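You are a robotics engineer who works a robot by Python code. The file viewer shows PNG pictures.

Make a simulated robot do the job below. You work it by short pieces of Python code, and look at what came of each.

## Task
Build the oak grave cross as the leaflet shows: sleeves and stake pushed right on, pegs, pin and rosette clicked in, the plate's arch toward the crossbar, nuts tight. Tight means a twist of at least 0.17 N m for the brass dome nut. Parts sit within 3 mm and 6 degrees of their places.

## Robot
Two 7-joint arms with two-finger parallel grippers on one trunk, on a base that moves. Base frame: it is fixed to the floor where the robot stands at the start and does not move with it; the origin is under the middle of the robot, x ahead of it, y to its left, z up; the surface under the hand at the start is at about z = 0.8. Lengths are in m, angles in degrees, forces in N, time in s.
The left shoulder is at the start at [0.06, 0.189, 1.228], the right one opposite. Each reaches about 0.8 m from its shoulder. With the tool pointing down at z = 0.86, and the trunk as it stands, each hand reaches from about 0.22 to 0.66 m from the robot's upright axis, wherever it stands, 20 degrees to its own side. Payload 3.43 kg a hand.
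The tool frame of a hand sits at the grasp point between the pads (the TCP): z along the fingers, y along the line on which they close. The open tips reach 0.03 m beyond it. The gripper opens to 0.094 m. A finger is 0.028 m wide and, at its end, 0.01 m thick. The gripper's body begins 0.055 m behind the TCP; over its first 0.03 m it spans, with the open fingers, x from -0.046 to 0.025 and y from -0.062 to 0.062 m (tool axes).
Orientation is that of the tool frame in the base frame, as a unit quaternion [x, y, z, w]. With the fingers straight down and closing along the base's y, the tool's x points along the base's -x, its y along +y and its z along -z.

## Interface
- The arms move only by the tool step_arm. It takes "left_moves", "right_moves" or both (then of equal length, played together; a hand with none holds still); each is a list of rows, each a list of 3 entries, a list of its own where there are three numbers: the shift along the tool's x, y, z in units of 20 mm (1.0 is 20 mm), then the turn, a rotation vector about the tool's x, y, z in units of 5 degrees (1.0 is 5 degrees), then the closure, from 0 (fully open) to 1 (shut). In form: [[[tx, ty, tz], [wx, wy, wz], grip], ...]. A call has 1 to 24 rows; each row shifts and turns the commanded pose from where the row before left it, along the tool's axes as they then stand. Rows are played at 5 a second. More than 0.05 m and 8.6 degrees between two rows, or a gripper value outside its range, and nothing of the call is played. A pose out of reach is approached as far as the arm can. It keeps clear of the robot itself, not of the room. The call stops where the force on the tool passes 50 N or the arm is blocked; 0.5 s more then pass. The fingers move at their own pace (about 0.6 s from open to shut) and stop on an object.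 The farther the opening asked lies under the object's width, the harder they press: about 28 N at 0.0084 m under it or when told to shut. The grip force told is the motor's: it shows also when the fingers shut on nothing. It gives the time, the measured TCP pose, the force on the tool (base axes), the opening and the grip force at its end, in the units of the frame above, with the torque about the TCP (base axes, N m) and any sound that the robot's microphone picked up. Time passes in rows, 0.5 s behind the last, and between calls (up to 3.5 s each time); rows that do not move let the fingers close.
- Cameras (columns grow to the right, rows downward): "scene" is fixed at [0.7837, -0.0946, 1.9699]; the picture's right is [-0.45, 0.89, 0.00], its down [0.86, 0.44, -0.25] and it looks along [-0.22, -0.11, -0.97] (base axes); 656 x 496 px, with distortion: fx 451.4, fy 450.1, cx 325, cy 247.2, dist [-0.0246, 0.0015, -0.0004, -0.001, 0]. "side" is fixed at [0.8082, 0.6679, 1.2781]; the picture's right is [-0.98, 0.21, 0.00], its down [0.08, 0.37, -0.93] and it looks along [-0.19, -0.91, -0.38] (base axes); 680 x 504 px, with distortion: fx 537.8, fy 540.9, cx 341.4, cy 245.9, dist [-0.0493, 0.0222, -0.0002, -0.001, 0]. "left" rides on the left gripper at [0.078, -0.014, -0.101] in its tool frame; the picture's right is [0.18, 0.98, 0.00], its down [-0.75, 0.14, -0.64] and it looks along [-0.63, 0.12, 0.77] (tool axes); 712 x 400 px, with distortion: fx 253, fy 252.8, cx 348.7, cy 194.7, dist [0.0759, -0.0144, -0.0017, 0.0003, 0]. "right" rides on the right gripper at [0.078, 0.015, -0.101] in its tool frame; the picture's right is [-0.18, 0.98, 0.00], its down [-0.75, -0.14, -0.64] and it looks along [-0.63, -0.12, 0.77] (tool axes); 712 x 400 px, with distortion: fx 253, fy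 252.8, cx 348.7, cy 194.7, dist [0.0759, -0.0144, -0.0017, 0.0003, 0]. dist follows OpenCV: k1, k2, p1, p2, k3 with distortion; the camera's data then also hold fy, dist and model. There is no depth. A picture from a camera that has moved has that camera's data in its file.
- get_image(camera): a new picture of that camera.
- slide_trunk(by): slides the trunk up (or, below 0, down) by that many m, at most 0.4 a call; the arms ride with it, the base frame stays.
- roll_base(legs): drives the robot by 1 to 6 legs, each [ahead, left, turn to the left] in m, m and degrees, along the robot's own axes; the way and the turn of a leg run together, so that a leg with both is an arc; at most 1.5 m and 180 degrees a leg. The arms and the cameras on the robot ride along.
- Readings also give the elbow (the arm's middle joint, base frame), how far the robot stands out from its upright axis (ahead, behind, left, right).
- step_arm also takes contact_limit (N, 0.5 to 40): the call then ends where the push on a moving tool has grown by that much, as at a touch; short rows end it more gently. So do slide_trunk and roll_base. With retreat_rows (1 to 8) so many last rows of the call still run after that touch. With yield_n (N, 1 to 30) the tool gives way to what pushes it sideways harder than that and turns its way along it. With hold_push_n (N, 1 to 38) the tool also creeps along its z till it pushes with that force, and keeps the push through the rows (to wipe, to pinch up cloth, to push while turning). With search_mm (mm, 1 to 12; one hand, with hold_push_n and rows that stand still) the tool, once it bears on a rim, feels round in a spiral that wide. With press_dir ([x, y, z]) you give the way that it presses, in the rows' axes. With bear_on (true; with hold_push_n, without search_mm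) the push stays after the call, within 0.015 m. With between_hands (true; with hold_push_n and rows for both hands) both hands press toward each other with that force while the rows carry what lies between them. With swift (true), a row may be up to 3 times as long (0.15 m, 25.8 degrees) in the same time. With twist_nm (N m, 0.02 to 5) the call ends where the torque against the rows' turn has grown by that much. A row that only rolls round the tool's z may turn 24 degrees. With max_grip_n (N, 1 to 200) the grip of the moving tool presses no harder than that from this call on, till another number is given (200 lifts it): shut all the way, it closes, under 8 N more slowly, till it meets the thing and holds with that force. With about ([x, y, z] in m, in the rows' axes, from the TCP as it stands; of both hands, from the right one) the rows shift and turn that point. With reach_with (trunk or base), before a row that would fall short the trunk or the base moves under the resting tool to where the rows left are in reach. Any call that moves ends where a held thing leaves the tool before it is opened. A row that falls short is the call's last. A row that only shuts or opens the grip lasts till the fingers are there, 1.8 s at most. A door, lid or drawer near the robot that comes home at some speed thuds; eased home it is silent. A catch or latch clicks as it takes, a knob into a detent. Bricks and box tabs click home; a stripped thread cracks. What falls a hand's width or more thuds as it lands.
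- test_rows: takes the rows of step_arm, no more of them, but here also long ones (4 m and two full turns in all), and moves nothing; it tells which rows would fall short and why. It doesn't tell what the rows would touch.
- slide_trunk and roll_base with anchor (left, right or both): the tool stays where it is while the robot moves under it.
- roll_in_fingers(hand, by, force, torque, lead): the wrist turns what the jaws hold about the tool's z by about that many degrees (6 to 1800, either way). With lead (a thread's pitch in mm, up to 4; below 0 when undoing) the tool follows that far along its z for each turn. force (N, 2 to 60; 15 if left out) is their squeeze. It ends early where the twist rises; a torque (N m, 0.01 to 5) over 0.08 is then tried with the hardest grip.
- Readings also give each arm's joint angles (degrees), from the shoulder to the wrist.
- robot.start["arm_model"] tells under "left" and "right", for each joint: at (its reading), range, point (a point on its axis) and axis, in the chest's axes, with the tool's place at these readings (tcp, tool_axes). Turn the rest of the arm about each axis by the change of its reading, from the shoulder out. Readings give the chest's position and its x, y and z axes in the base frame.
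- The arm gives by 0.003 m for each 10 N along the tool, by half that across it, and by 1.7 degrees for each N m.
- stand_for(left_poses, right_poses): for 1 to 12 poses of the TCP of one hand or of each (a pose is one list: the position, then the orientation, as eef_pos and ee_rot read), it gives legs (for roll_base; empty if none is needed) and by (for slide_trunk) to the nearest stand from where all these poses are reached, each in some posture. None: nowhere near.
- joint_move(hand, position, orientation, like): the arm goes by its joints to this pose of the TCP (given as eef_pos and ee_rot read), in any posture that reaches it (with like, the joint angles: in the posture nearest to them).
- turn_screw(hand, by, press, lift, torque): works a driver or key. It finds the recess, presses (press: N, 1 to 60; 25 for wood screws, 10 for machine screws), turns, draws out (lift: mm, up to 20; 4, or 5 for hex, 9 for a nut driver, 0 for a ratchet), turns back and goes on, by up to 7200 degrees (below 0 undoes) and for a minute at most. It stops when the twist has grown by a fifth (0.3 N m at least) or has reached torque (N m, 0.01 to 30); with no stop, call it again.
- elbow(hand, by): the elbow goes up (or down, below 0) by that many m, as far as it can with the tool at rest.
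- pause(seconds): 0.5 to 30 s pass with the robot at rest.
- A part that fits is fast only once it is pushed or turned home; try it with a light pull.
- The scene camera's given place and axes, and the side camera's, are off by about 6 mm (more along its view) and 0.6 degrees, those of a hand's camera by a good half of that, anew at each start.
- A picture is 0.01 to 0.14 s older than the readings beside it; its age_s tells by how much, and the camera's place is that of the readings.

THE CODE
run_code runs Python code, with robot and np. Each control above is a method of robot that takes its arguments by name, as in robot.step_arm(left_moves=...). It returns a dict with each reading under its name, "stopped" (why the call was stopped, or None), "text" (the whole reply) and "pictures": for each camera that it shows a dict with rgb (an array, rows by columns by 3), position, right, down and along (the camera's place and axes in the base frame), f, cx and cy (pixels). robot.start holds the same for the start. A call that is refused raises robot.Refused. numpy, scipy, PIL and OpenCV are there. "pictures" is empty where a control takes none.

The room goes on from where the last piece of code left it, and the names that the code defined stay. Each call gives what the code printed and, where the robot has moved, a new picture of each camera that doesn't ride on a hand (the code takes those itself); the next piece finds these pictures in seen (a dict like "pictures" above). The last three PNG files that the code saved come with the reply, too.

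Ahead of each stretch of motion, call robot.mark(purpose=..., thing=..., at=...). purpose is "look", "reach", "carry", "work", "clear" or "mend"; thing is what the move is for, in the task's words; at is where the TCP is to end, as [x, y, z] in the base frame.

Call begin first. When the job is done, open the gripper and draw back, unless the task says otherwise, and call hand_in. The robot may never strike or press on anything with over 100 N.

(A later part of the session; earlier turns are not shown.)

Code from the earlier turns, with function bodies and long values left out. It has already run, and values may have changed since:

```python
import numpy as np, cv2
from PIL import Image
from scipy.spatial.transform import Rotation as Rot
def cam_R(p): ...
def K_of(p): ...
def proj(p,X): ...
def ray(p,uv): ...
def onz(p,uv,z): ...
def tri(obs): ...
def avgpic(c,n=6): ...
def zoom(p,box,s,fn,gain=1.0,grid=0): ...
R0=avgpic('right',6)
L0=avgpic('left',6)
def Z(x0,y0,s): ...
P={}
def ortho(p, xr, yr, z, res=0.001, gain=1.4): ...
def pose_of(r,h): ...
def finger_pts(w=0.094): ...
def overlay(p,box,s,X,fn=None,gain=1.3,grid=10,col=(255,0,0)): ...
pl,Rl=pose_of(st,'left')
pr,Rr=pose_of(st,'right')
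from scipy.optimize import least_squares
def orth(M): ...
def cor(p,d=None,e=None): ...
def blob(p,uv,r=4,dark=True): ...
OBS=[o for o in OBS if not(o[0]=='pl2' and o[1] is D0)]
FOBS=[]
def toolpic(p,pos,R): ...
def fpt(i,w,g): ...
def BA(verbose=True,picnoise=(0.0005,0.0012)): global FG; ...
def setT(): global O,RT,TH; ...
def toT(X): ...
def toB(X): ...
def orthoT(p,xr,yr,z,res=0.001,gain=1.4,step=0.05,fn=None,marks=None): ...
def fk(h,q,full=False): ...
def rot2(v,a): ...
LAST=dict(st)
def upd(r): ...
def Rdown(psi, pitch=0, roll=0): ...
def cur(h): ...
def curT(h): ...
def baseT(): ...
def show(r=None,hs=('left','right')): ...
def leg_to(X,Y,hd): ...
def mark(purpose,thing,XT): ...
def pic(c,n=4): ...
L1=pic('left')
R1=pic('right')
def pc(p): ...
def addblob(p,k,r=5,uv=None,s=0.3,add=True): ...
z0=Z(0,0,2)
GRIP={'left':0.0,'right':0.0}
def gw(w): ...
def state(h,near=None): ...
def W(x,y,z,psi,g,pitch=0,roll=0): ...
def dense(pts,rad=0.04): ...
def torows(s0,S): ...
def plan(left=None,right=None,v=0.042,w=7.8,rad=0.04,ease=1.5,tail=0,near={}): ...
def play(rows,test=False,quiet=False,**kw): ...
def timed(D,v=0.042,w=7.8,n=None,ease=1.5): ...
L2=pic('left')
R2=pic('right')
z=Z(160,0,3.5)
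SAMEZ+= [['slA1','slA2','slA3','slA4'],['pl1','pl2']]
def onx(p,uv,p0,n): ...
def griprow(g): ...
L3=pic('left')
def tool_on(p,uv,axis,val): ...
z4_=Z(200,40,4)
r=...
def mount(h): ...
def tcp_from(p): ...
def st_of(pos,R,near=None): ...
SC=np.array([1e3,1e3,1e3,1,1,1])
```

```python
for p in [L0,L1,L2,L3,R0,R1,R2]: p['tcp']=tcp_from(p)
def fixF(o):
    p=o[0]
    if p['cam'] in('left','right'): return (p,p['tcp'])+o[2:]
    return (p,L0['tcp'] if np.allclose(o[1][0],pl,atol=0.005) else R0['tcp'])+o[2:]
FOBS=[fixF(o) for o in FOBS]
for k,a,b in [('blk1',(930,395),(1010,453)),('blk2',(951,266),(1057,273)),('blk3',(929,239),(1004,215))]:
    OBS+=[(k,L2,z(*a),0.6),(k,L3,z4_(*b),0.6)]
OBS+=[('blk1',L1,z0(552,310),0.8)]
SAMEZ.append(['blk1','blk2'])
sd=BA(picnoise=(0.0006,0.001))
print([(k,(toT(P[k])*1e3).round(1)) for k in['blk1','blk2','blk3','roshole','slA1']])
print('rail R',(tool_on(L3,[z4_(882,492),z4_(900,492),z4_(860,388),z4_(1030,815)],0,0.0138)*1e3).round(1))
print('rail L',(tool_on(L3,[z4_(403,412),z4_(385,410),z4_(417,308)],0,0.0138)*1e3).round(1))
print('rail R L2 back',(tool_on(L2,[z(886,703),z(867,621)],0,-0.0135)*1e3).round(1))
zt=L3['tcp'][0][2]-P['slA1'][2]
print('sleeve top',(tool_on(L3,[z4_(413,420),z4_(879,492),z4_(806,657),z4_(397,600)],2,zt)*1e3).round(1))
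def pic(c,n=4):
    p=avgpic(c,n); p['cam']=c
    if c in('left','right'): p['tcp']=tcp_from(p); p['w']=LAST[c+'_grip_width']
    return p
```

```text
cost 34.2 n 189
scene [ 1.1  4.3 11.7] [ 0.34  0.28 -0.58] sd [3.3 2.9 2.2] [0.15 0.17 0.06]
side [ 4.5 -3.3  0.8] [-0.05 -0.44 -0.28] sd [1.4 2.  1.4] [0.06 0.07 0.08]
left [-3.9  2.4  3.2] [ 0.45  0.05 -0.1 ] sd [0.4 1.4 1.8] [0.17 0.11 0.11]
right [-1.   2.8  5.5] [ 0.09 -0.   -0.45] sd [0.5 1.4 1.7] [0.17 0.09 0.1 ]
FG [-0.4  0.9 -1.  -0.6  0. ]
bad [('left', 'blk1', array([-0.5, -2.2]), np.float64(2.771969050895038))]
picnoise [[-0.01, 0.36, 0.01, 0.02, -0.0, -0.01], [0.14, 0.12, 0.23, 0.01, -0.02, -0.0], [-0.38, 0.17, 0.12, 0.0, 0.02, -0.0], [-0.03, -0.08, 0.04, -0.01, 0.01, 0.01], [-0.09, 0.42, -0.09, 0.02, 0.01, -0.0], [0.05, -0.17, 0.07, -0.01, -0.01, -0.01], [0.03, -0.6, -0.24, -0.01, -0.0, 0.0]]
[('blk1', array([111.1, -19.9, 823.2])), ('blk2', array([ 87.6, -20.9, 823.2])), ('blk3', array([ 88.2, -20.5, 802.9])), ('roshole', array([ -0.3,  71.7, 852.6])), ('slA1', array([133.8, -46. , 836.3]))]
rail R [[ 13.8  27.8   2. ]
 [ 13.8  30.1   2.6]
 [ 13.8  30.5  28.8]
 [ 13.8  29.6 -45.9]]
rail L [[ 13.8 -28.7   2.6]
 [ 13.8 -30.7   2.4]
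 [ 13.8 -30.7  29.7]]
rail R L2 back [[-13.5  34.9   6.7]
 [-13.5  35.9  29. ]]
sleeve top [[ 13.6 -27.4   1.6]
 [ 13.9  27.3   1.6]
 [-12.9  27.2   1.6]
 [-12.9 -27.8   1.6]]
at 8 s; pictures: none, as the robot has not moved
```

```python
def cur(h):
    p=robot.get_image(camera=h)['pictures'][h]; p['cam']=h
    return tcp_from(p)
def state(h,near=None): return np.r_[st_of(*cur(h),near),GRIP[h]]
def show(r=None,hs=('left','right')):
    if r is not None:
        print('t',r['time'],'stopped:',r['stopped'])
        ex=[l for l in r['text'].split('\n') if not l.startswith(('left_','right_','time:','trunk travel','robot x','stands out','chest ','left joints allow','right joints allow'))]
        if ex: print('  ',ex)
    for h in hs:
        print(h,(state(h)[:6]*SC).round(1),'F',(np.array(LAST[h+'_wrist_force'])@RT).round(1),'M',(np.array(LAST[h+'_ft_torque'])@RT).round(2),'w',LAST[h+'_grip_width'],'gf',LAST[h+'_grip_force'],'q',LAST[h+'_joint angles'])
    print('base',baseT().round(3),'chest z',LAST['chest position'][2])
mark('mend','sleeve',[0.1165,-0.0693,0.846])
g=gw(0.066)
r=play({'left_moves':[griprow(g),[[0,0,-0.4],[0,0,0],g],griprow(g),griprow(1)]})
L4=pic('left')
zoom(L4,(200,40,520,260),4,'a.png',1.2,20);
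```

```text
t 10.4 stopped: None
left [116.2 -70.2 845.8 -11.4  -0.3  -0.1] F [ 0.6 -0.2 -0.2] M [-0.04  0.    0.01] w 0.0555 gf 27.8 q [-17.9, 80.1, 8.6, 47.7, -0.1, 43.3, -3.9]
base [-0.434 -0.2   10.524] chest z 1.2273
at 10 s; pictures: scene, side, a.png
```

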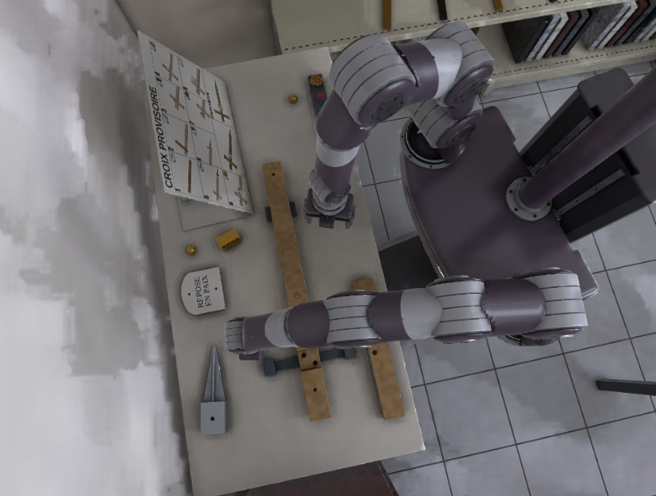

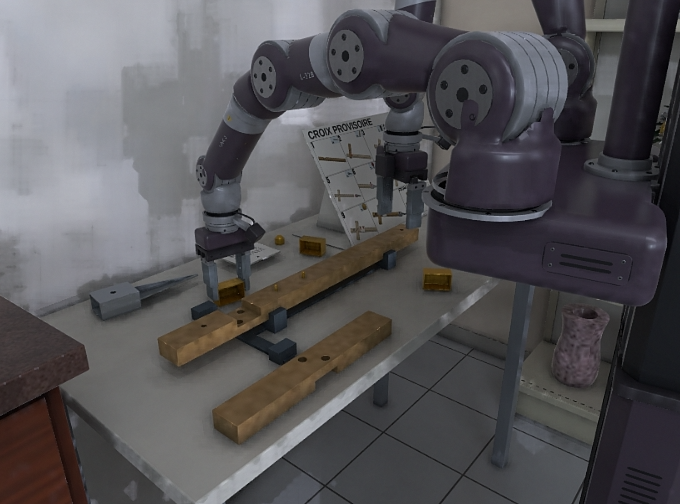

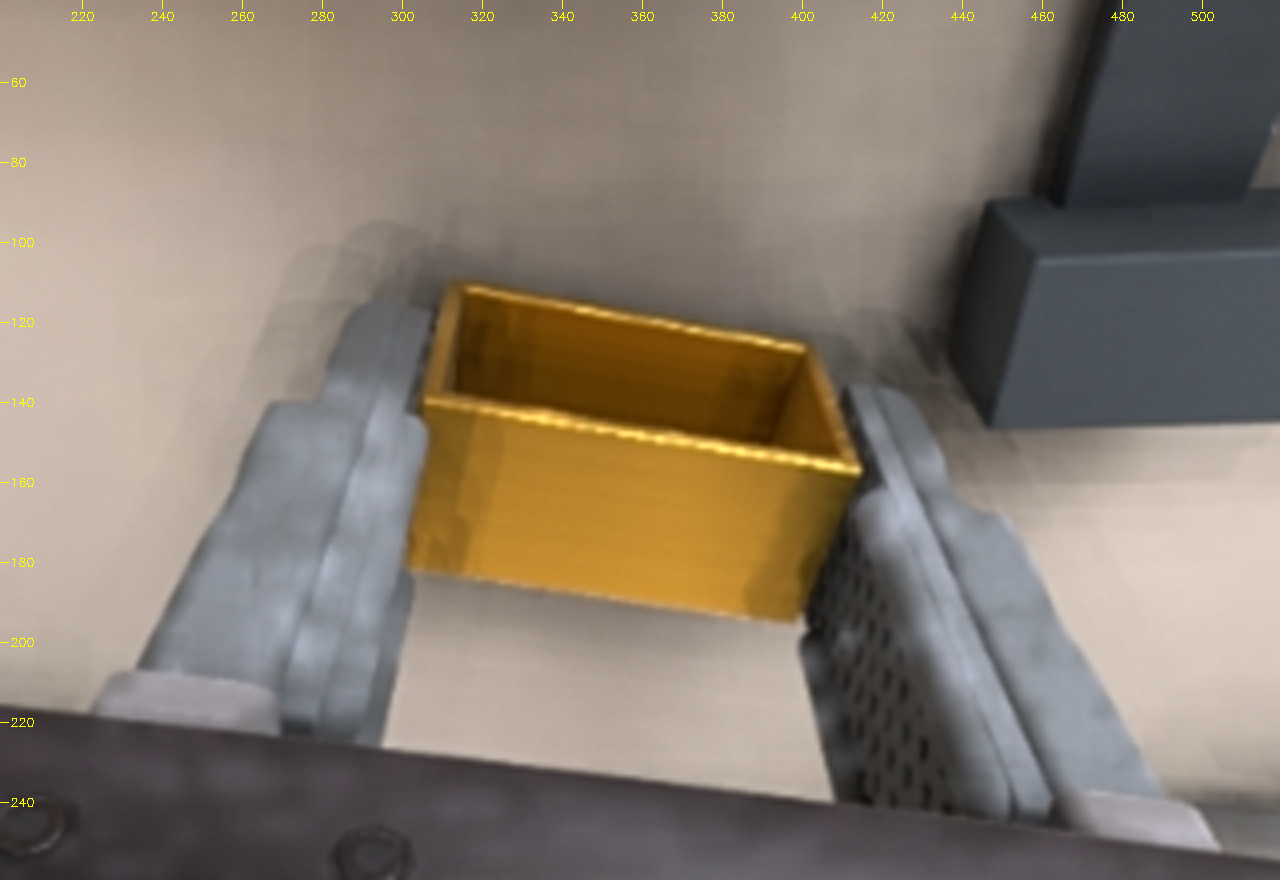

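```python
for k,b in [('blk1',(992,428)),('blk2',(1035,260)),('blk3',(988,200))]:
    print(k,(np.array(z4_(*b))-proj(cor(L4),P[k])[0]).round(2),[ (np.array(o[2])-proj(cor(o[1]),P[k])[0]).round(2) for o in OBS if o[0]==k])
    OBS.append((k,L4,z4_(*b),0.6))
print((st_of(*pose_of(LAST,'left'))*SC).round(1))
zt=L4['tcp'][0][2]-P['slA1'][2]
print('sleeve top',(tool_on(L4,[z4_(424,397),z4_(862,472),z4_(797,623),z4_(408,568)],2,zt)*1e3).round(1))
CB=(toT(P['cb1'])+toT(P['cb2']))/2; print('CB',CB)
e=toT(P['cbC'])+toT(P['cbD'])-toT(P['cbA'])-toT(P['cbB']); cba=np.degrees(np.arctan2(e[1],e[0])); print(cba,np.linalg.norm(e)/2)
s=state('left')
rows=plan(left=[W(s[0],s[1],0.92,-11,1),W(0.03,0.21,0.95,70,1),W(0.0,0.235,0.95,90,1)],right=[W(-0.12,-0.27,0.975,72,gw(0.078)),W(CB[0],CB[1]+0.03,0.94,cba,gw(0.07)),W(CB[0]-0.0004,CB[1]+0.046,0.895,cba,gw(0.07))])
play(rows,test=True);
```

```text
blk1 [-1.89  1.47] [array([-0.  , -0.76]), array([-0.35,  1.14]), array([0.86, 2.08])]
blk2 [-1.94  3.7 ] [array([-0.04, -1.08]), array([-0.23,  1.9 ])]
blk3 [-1.77  1.96] [array([ 0.3 , -0.81]), array([-0.41,  1.57])]
[113.7 -70.7 846.6 -11.4  -0.2  -0.1]
sleeve top [[ 12.3 -27.1   9.4]
 [ 11.8  27.6   9.4]
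 [-13.5  27.3   9.4]
 [-13.7 -27.4   9.4]]
CB [-0.17081155  0.00454392  0.83004488]
90.43217615313483 0.33792114798288275
16 rows
every row is in reach
at 10 s; pictures: scene, side
```

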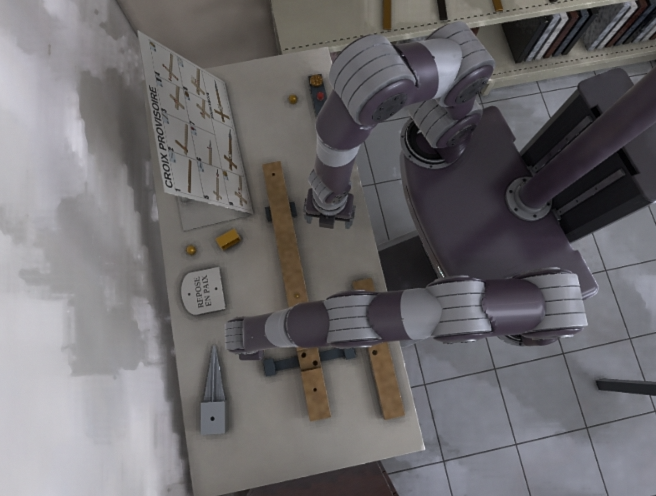

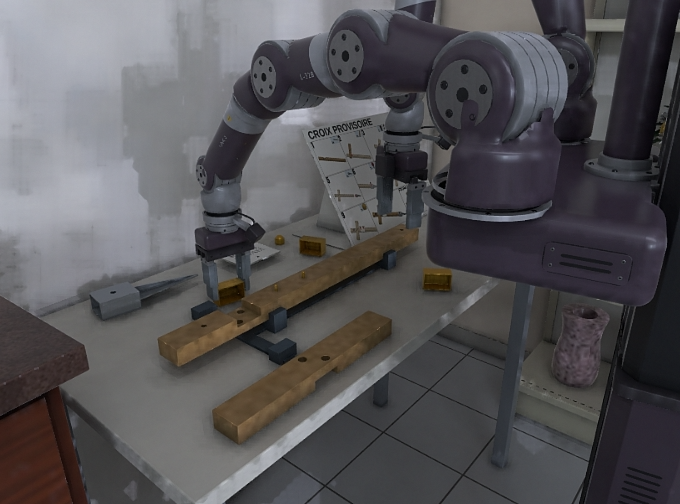

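```python
def avgpose(a,b): return (a[0]+b[0])/2, orth(a[1]+b[1])
def cur(h):
    p=robot.get_image(camera=h)['pictures'][h]; p['cam']=h
    a=tcp_from(p); b=pose_of(LAST,h)
    return avgpose(a,b) if np.linalg.norm(a[0]-b[0])<0.005 else a
def setpose(p,pose):
    t,M=mount(p['cam']); p['tcp']=pose; p['position']=pose[0]+pose[1]@t
    p['right'],p['down'],p['along']=M@pose[1].T
def pic(c,n=4):
    p=avgpic(c,n); p['cam']=c
    if c in('left','right'):
        a=tcp_from(p); b=pose_of(LAST,c)
        setpose(p,avgpose(a,b) if np.linalg.norm(a[0]-b[0])<0.005 else a); p['w']=LAST[c+'_grip_width']
    return p
mark('reach','crossbar',[CB[0],CB[1]+0.046,0.895])
r=play(rows)
L5=pic('left');R3=pic('right')
zoom(L5,(0,0,712,400),2,'a.png',1.2,20)
overlay(cor(R3),(0,0,712,400),2,[P[k] for k in P if toT(P[k])[1]>-0.05],'b.png',1.2,20);
```

```text
t 12.2 stopped: stopped in row 7 (left hand): the held thing left the tool; the commanded pose is now the measured one
   ['stopped in row 7 (left hand): the held thing left the tool; the commanded pose is now the measured one']
left [ 87.6  21.7 929.9  16.4   0.    0.2] F [-0.   0.3  0.3] M [ 0.01 -0.01 -0.02] w 0.0002 gf 20.2 q [-7.5, 58.4, 15.3, 66.6, 0.5, 39.6, 13.0]
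right [-133.6 -182.   964.6   77.8    0.2   -0.1] F [ 0.5 -0.5  0.2] M [ 0.   -0.01  0.01] w 0.0746 gf 0.1 q [-32.5, 19.0, 39.4, 112.1, -1.6, 9.8, -33.2]
base [-0.434 -0.2   10.524] chest z 1.2275
at 12 s; pictures: scene, side, a.png, b.png
```

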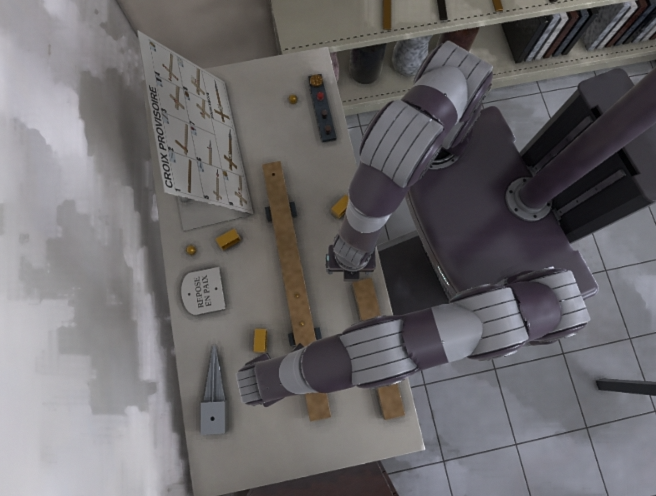

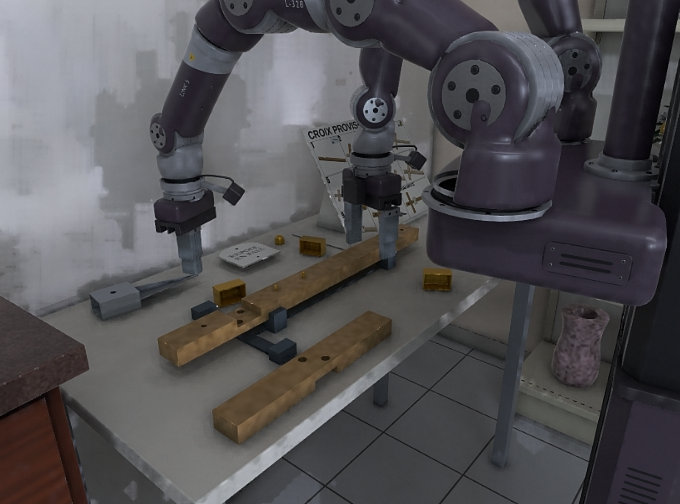

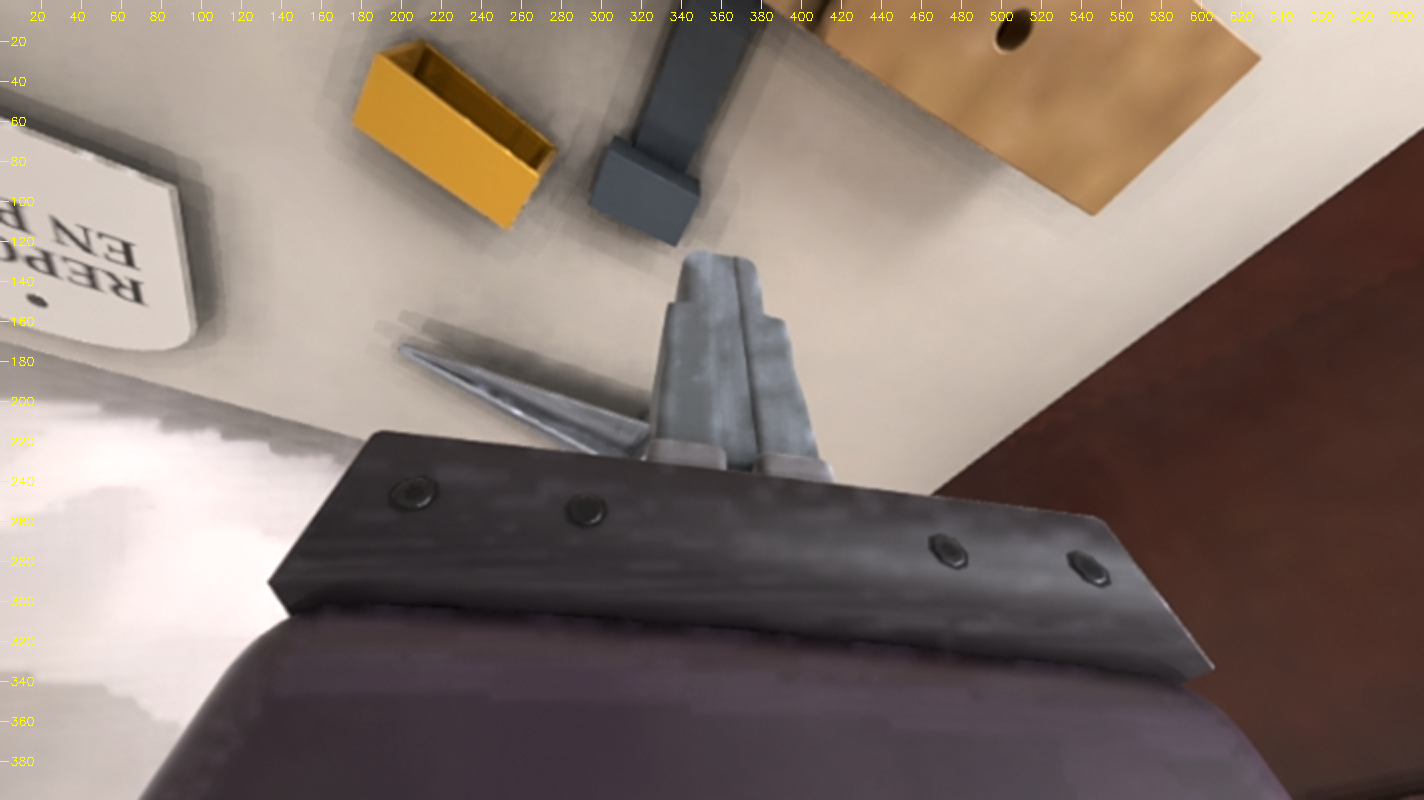

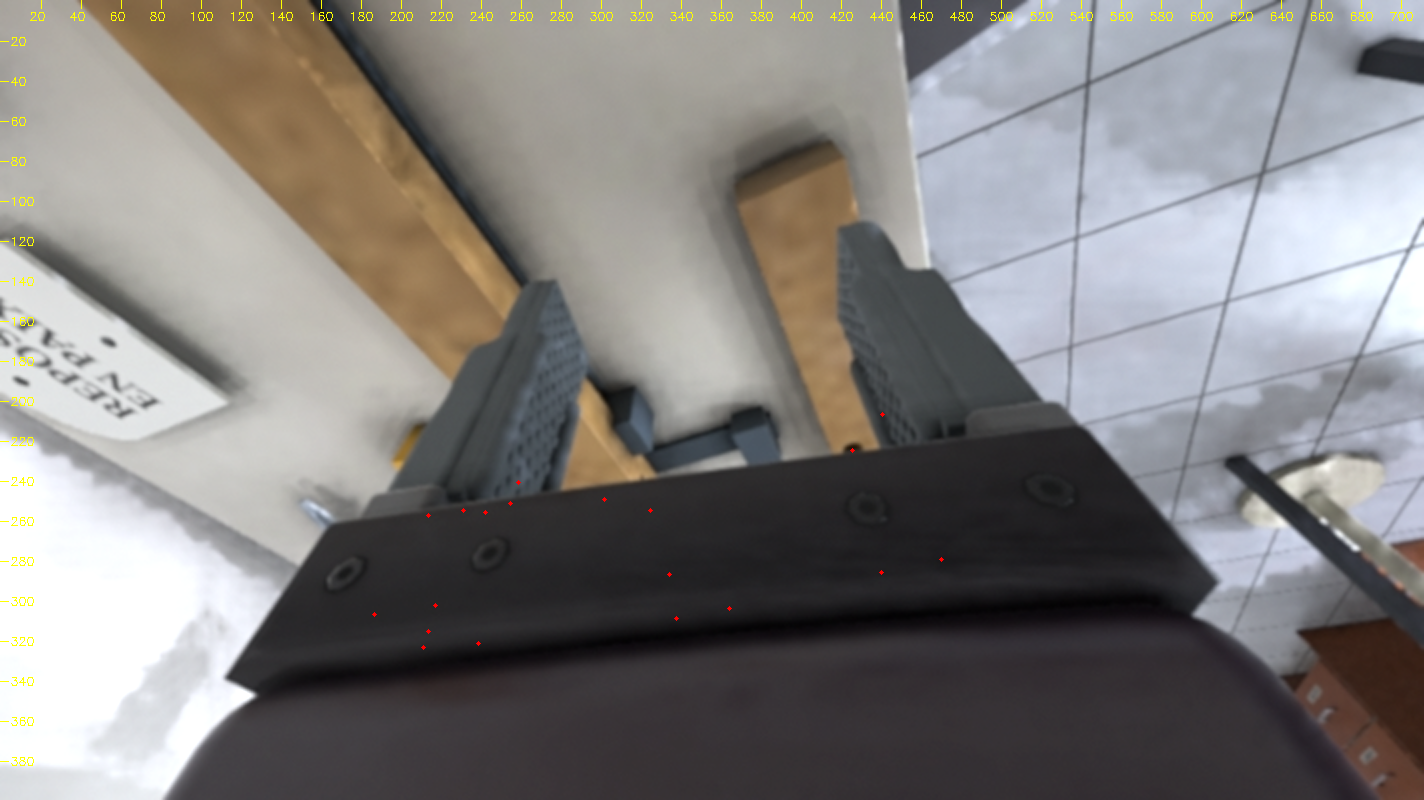

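```python
for a in rows['left_moves'][:9]: print(np.round(a[0],2),np.round(a[1],2),a[2])
print(r['text'])
c=toT(onz(cor(L5),[z0(510,230),z0(540,172),z0(376,53),z0(351,122)],P['slA1'][2])); print((c*1e3).round(1))
A2=c.mean(0); e=(c[1]-c[2])+(c[0]-c[3]); print(A2,np.degrees(np.arctan2(e[1],e[0])))
zoom(L5,(300,110,440,250),7,'a.png',1.3,20)
D1=pic('side',6)
zoom(D1,(150,190,270,320),8,'b.png',1.6,20)
zoom(D1,(330,160,420,280),9,'c.png',1.8,20);
```

```text
[-0.    0.   -0.68] [ 0.    0.01 -0.01] 1.0
[ 0.07  0.14 -2.02] [ 0.01  0.03 -0.21] 1.0
[ 0.57  1.11 -1.11] [ 0.01  0.02 -1.4 ] 1.0
[ 0.47  1.28 -0.19] [ 0.    0.   -1.51] 1.0
[ 0.3   1.33 -0.14] [ 0.    0.   -1.51] 1.0
[ 0.12  1.36 -0.14] [ 0.    0.   -1.51] 1.0
[-0.06  1.37 -0.14] [ 0.    0.   -1.51] 1.0
[-0.24  1.35 -0.14] [ 0.    0.   -1.51] 1.0
[-0.41  1.3  -0.14] [ 0.    0.   -1.51] 1.0
time: 12.2
left_eef_pos: [0.8727, -0.1923, 0.9299]
left_ee_rot: [0.303, 0.953, -0.002, -0.001]
left_wrist_force: [0.2, 0.2, 0.3]
left_ft_torque: [0.0, -0.01, -0.02]
left_grip_width: 0.0002
left_grip_force: 20.2
left_joint angles: [-7.5, 58.4, 15.3, 66.6, 0.5, 39.6, 13.0]
left_elbow: [0.7401, -0.0416, 1.3195]
right_eef_pos: [0.5769, -0.1452, 0.9643]
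right_ee_rot: [-0.226, 0.974, 0.0, -0.002]
right_wrist_force: [-0.1, -0.7, 0.2]
right_ft_torque: [-0.01, -0.01, 0.01]
right_grip_width: 0.0746
right_grip_force: 0.1
right_joint angles: [-32.5, 19.0, 39.4, 112.1, -1.6, 9.8, -33.2]
right_elbow: [0.4998, -0.1322, 1.4317]
left joints allow a turn about the tool's z of: [180.0, -160.0]
right joints allow a turn about the tool's z of: [200.0, -140.0]
trunk travel left (down, up): [-0.8, 0.19]
robot x, y, heading: [0.3765, 0.0806, -41.2]
stands out: [0.602, 0.247, 0.26, 0.282]
chest position: [0.3757, 0.0795, 1.2275]
chest axes: [[0.7526, -0.6584, -0.0021], [0.6584, 0.7526, 0.002], [0.0002, -0.0029, 1.0]]
stopped in row 7 (left hand): the held thing left the tool; the commanded pose is now the measured one
[[129.4 -44.4 836.3]
 [102.8 -39.8 836.3]
 [ 92.2 -93.2 836.3]
 [116.9 -99.2 836.3]]
[ 0.11031417 -0.06914034  0.83631702] 78.01143179688272
at 12 s; pictures: a.png, b.png, c.png
```

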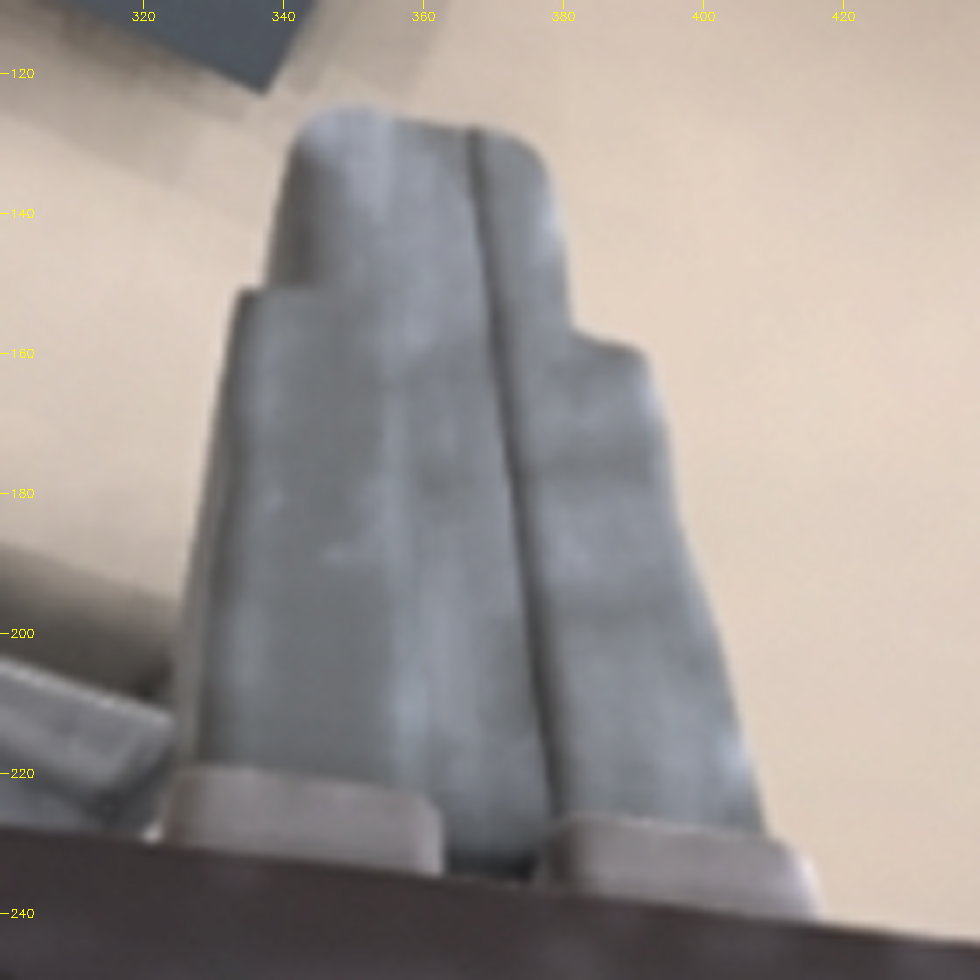

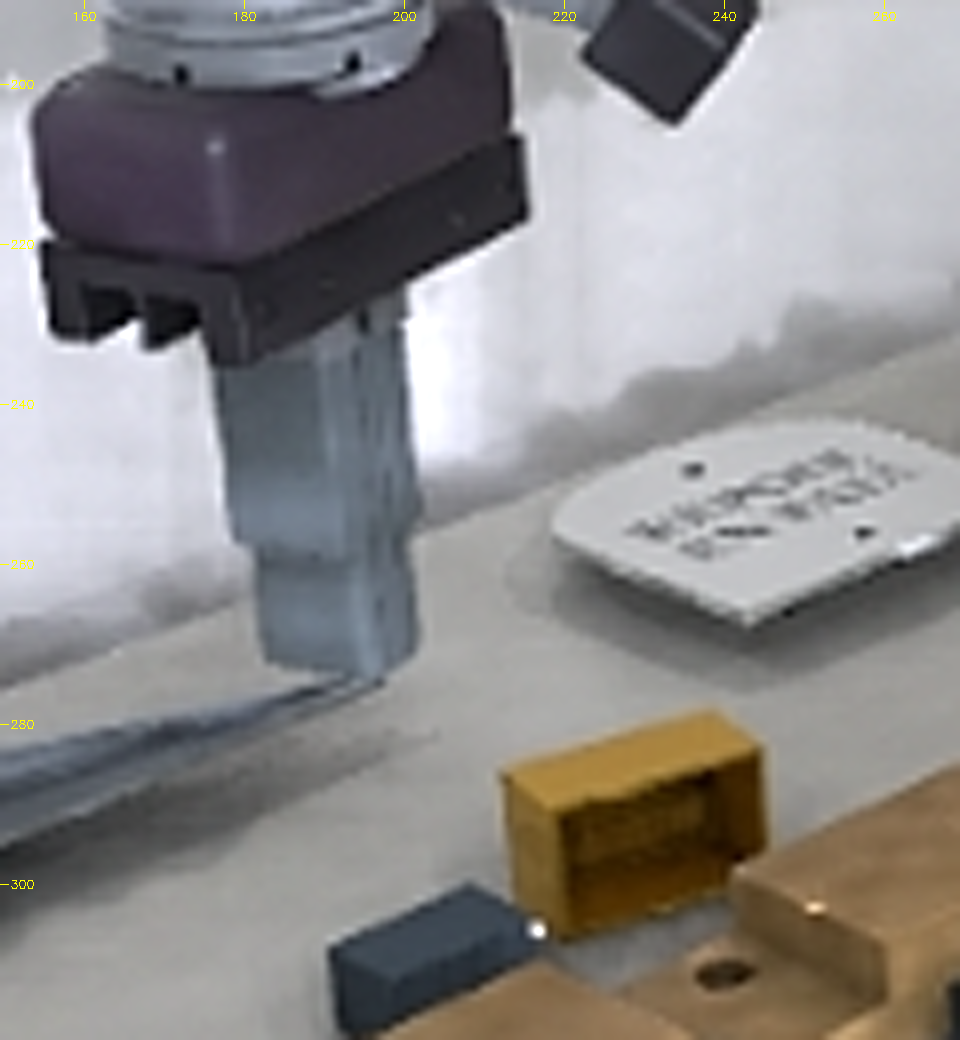

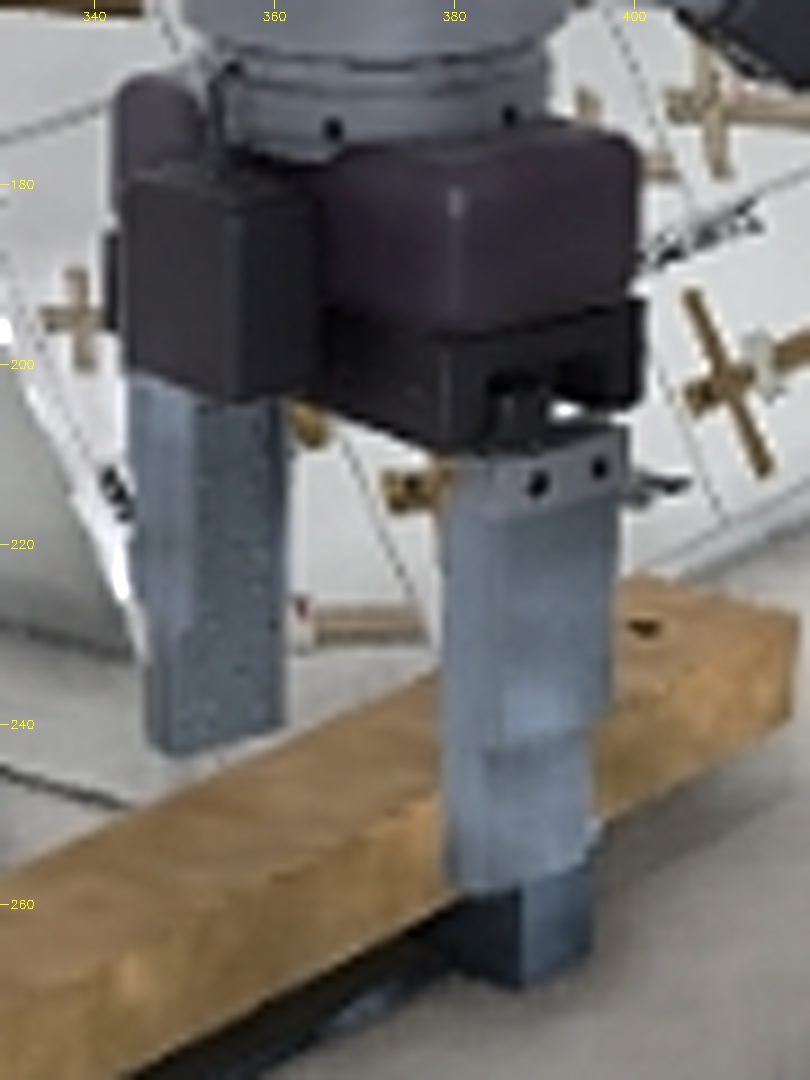

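```python
def fit_sleeve(p,uvs,dims=(0.027,0.055,0.033),free=False,sgn=1):
    # corners in tool-like axes: x toward camera side, y, z down. order: top(+x,-y),top(+x,+y),top(-x,+y),top(-x,-y),bot(+x,-y),bot(+x,+y)
    pos,R=p['tcp']; q=cor(p)
    def X(v):
        d,w,h=(v[6],dims[1],v[7]) if free else dims
        c=np.array([[d,-w,-h],[d,w,-h],[-d,w,-h],[-d,-w,-h],[d,-w,h],[d,w,h]])/2
        return pos+(c@Rot.from_rotvec(v[3:6]).as_matrix().T+v[:3])@R.T
    ok=[i for i,u in enumerate(uvs) if u is not None]
    s=least_squares(lambda v:np.r_[(proj(q,X(v))[ok]-np.array([uvs[i] for i in ok])).ravel(),(v[6:]-[dims[0],dims[2]])*200],np.r_[0,0,0.02,0,0,0,dims[0],dims[2]])
    print('centre',(s.x[:3]*1e3).round(1),'rot',np.degrees(s.x[3:6]).round(1),'dims',(s.x[6:]*1e3).round(1),'rms',np.sqrt(np.mean(s.fun**2)).round(2)); return s.x
for fr in (True,False):
    fit_sleeve(L2,[z(*u) for u in[(544,351),(838,411),(795,531),(530,486),(560,293),(810,344)]],free=fr)
    fit_sleeve(L3,[z4_(*u) for u in[(413,420),(879,492),(806,657),(397,600),(445,296),(821,362)]],free=fr)
    fit_sleeve(L4,[z4_(*u) for u in[(424,395),(862,467),(797,623),(408,568),(452,281),(811,343)]],free=fr)
a=zoom(L3,(285,100,445,225),6,None,1.5); b=zoom(L4,(285,100,445,225),6,None,1.5)
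Image.fromarray(np.vstack([a,b])).save('a.png')
```

```text
centre [-2.6 -0.4 78.7] rot [ 0.6 -1.2  1. ] dims [26.3 35.1] rms 0.26
centre [-0.1 -0.3 19.6] rot [ 0.7 -1.4  0.3] dims [26.3 35.6] rms 0.25
centre [-1.3 -0.  28.1] rot [ 0.7 -1.   0.3] dims [26.  35.9] rms 0.22
centre [-2.7 -0.4 78.4] rot [ 0.9 -0.2  1. ] dims [27. 33.] rms 0.35
centre [ 0.  -0.3 18.8] rot [1.2 0.1 0.5] dims [27. 33.] rms 0.48
centre [-1.3 -0.  27.4] rot [1.2 0.7 0.4] dims [27. 33.] rms 0.5
at 12 s; pictures: a.png
```

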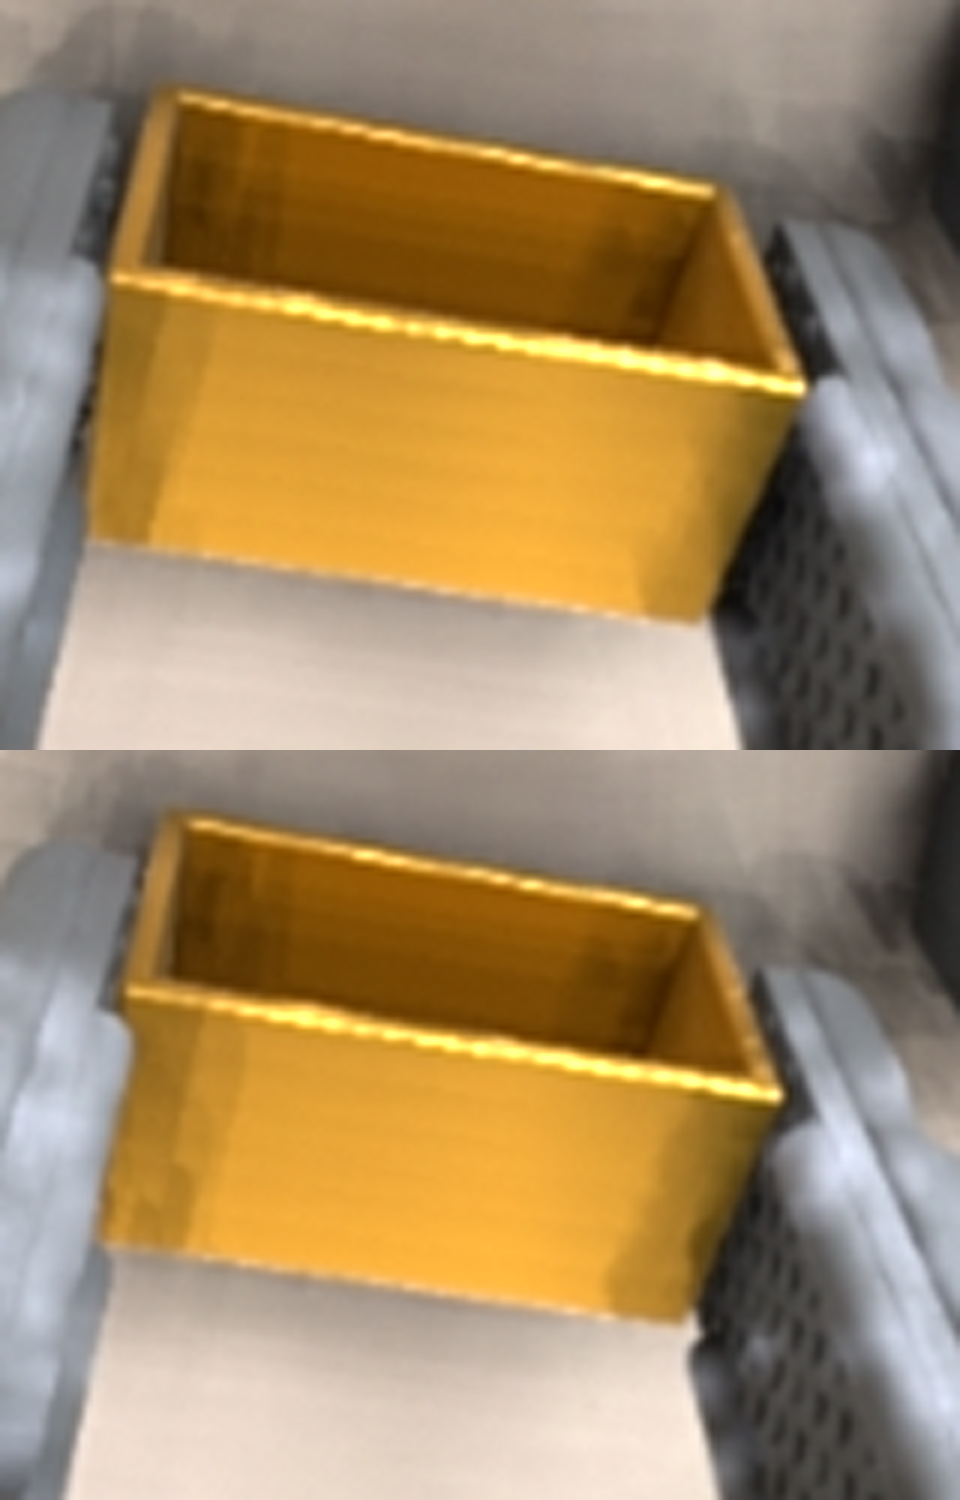

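```python
print([repr(a[2]) for a in rows['left_moves']])
print([round(a[2],4) for a in rows['right_moves']])
print([m for m in dir(robot) if not m.startswith('_')])
```

```text
['1.0', '1.0', '1.0', '1.0', '1.0', '1.0', '1.0', '1.0', '1.0', '1.0', '1.0', '1.0', '1.0', '1.0', '1.0', '1.0']
[0.1534, 0.1645, 0.1759, 0.1839, 0.1915, 0.199, 0.2066, 0.2141, 0.2216, 0.2292, 0.2367, 0.2443, 0.251, 0.2548, 0.2553, 0.2553]
['Refused', 'start']
at 12 s; pictures: none, as the robot has not moved
```

```python
mark('mend','sleeve',[A2[0],A2[1],0.8465])
g=gw(0.067)
rows=plan(left=[W(A2[0]-0.004,A2[1]+0.015,0.915,-8,g),W(A2[0],A2[1],0.885,-11.8,g),W(A2[0],A2[1],0.8465,-11.8,g)],v=0.028,rad=0.02)
rows['left_moves']=[[a[0],a[1],g] for a in rows['left_moves']]+[griprow(g),griprow(1)]
r=play(rows)
L6=pic('left')
r=play({'left_moves':[[[0,0,-0.15],[0,0,0],1.0]]*5+[griprow(1)]*3})
L7=pic('left')
a=zoom(L6,(265,90,465,230),5,None,1.3); b=zoom(L7,(265,90,465,230),5,None,1.3)
Image.fromarray(np.vstack([a,b])).save('a.png')
```

```text
t 15.4 stopped: None
left [109.7 -67.4 846.3 -12.   -0.3   0.4] F [-0.   0.3  0.3] M [ 0.04 -0.   -0.01] w 0.0557 gf 27.9 q [-17.6, 77.8, 10.8, 49.2, 0.5, 41.8, -5.3]
base [-0.434 -0.2   10.524] chest z 1.2271
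t 17.1 stopped: None
left [109.8 -68.  861.9 -12.   -0.2   0.4] F [-0.4  0.2 -1.2] M [-0.01  0.01  0.  ] w 0.0557 gf 27.7 q [-17.6, 74.9, 11.3, 51.4, 0.5, 42.1, -5.4]
base [-0.434 -0.2   10.524] chest z 1.2271
at 17 s; pictures: scene, side, a.png
```

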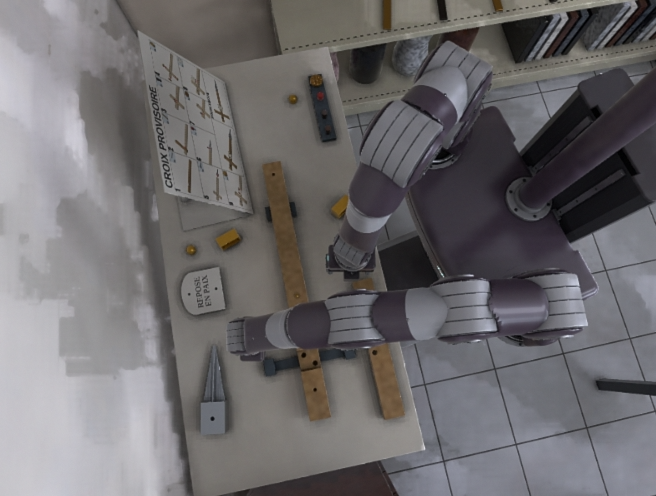

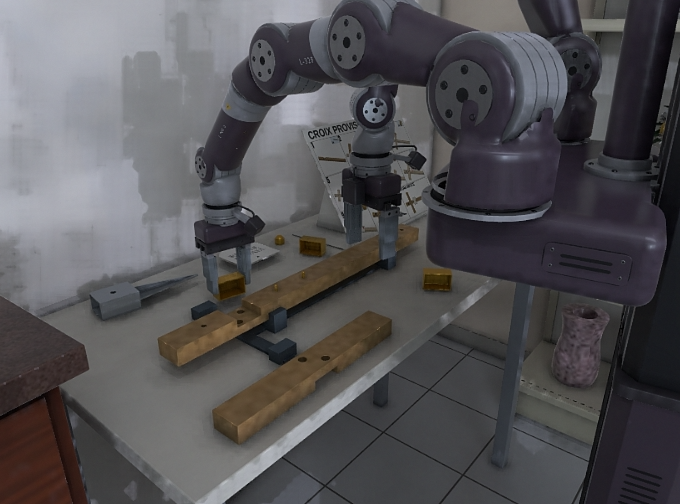

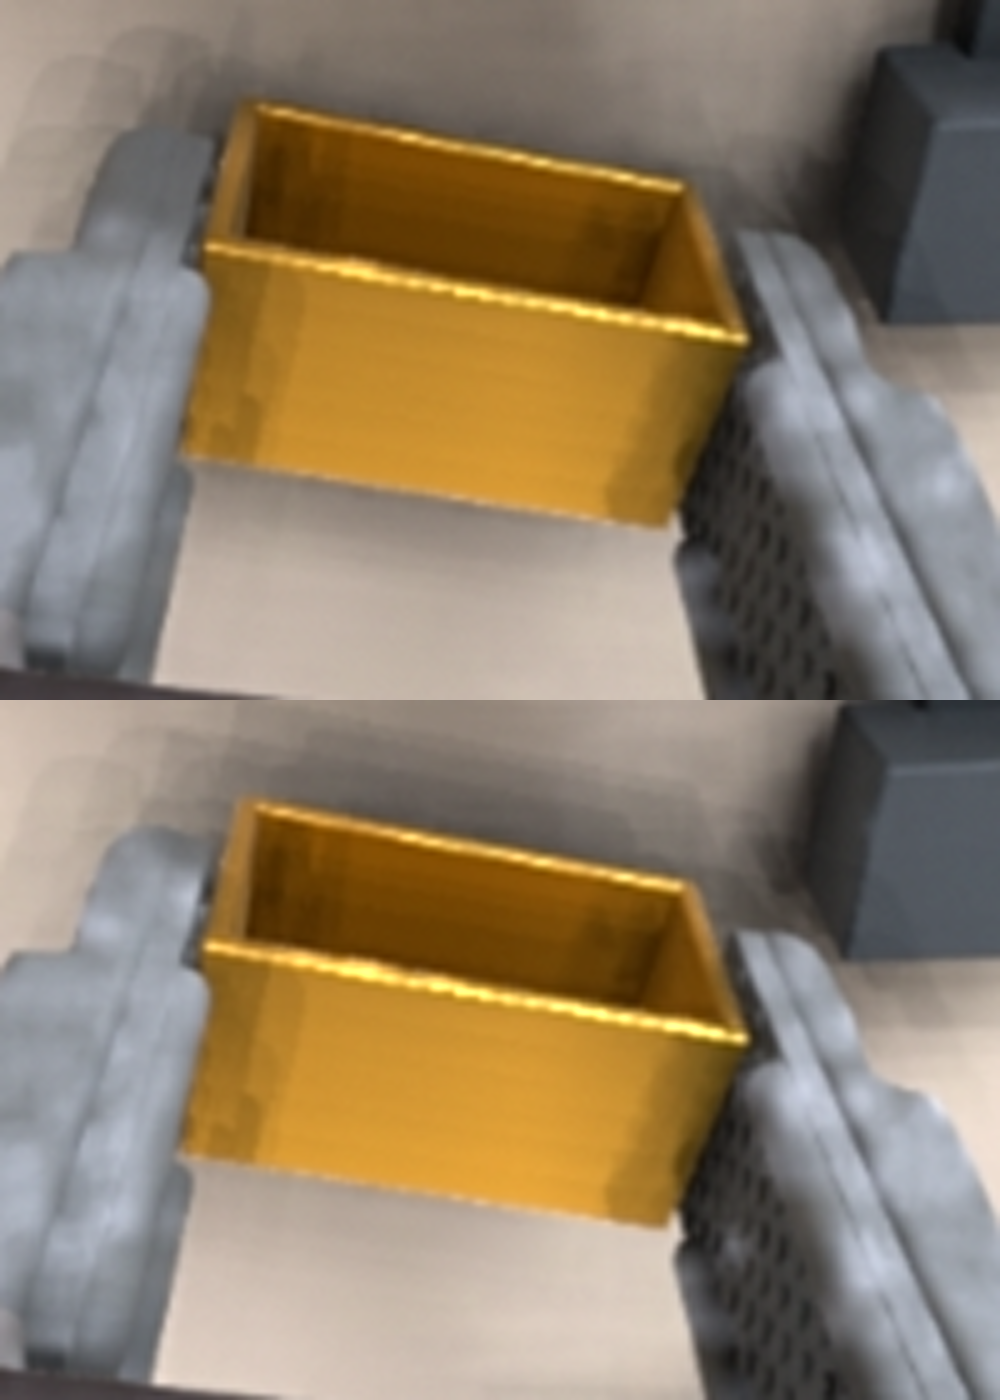

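```python
GRIP['right']=0.2066
def plan(left=None,right=None,v=0.036,w=7.8,rad=0.04,ease=2,tail=0,near={}):
    Ds={}
    for h,wp in(('left',left),('right',right)):
        if wp is not None:
            s0=state(h,near.get(h,wp[0][3])); pts=[s0]+list(wp); gs=[p[6] for p in pts]
            q=[np.r_[p[:6],i] for i,p in enumerate(pts)]   # 7th entry: waypoint index, the grip changes in one step
            Ds[h]=(s0,dense(q,rad),gs)
    n=max(timed(D,v,w,0,ease) for s0,D,gs in Ds.values())
    out={}
    for h,(s0,D,gs) in Ds.items():
        S=timed(D,v,w,n,ease); S[:,6]=[gs[int(np.clip(np.ceil(i-1e-6),1,len(gs)-1))] for i in S[:,6]]
        S=np.vstack([S]+[S[-1:]]*tail); out[h+'_moves']=torows(s0,S)
    return out
s=state('left'); g=GRIP['right']
rows=plan(left=[W(s[0],s[1],0.925,-11,1),W(0.03,0.21,0.95,72,1),W(0.0,0.235,0.95,90,1)],right=[W(CB[0],CB[1]+0.03,0.94,cba,g),W(CB[0]-0.0004,CB[1]+0.046,0.895,cba,g)],v=0.03)
print(len(rows['left_moves']))
mark('reach','crossbar',[CB[0],CB[1]+0.046,0.895])
r=play(rows)
L8=pic('left');R3=pic('right')
zoom(L8,(0,0,712,400),2,'a.png',1.2,20)
overlay(cor(R3),(0,0,712,400),2,[P[k] for k in P if toT(P[k])[1]>-0.05],'b.png',1.2,20);
```

```text
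17
t 21.5 stopped: None
left [ -0.9 234.3 950.5  90.   -0.2   0.1] F [ 0.6  0.6 -1.4] M [ 0.01 -0.02  0.01] w 0.0557 gf 27.8 q [19.2, 49.5, 20.0, 74.0, -0.4, 36.2, 60.5]
right [-170.4   50.6  893.7   90.2   -0.2   -0.1] F [-0.2 -0.4  0. ] M [-0.01 -0.03 -0.02] w 0.0746 gf 0.0 q [-57.3, 53.9, 25.1, 71.3, 0.3, 29.5, -22.6]
base [-0.434 -0.2   10.524] chest z 1.2274
at 22 s; pictures: scene, side, a.png, b.png
```

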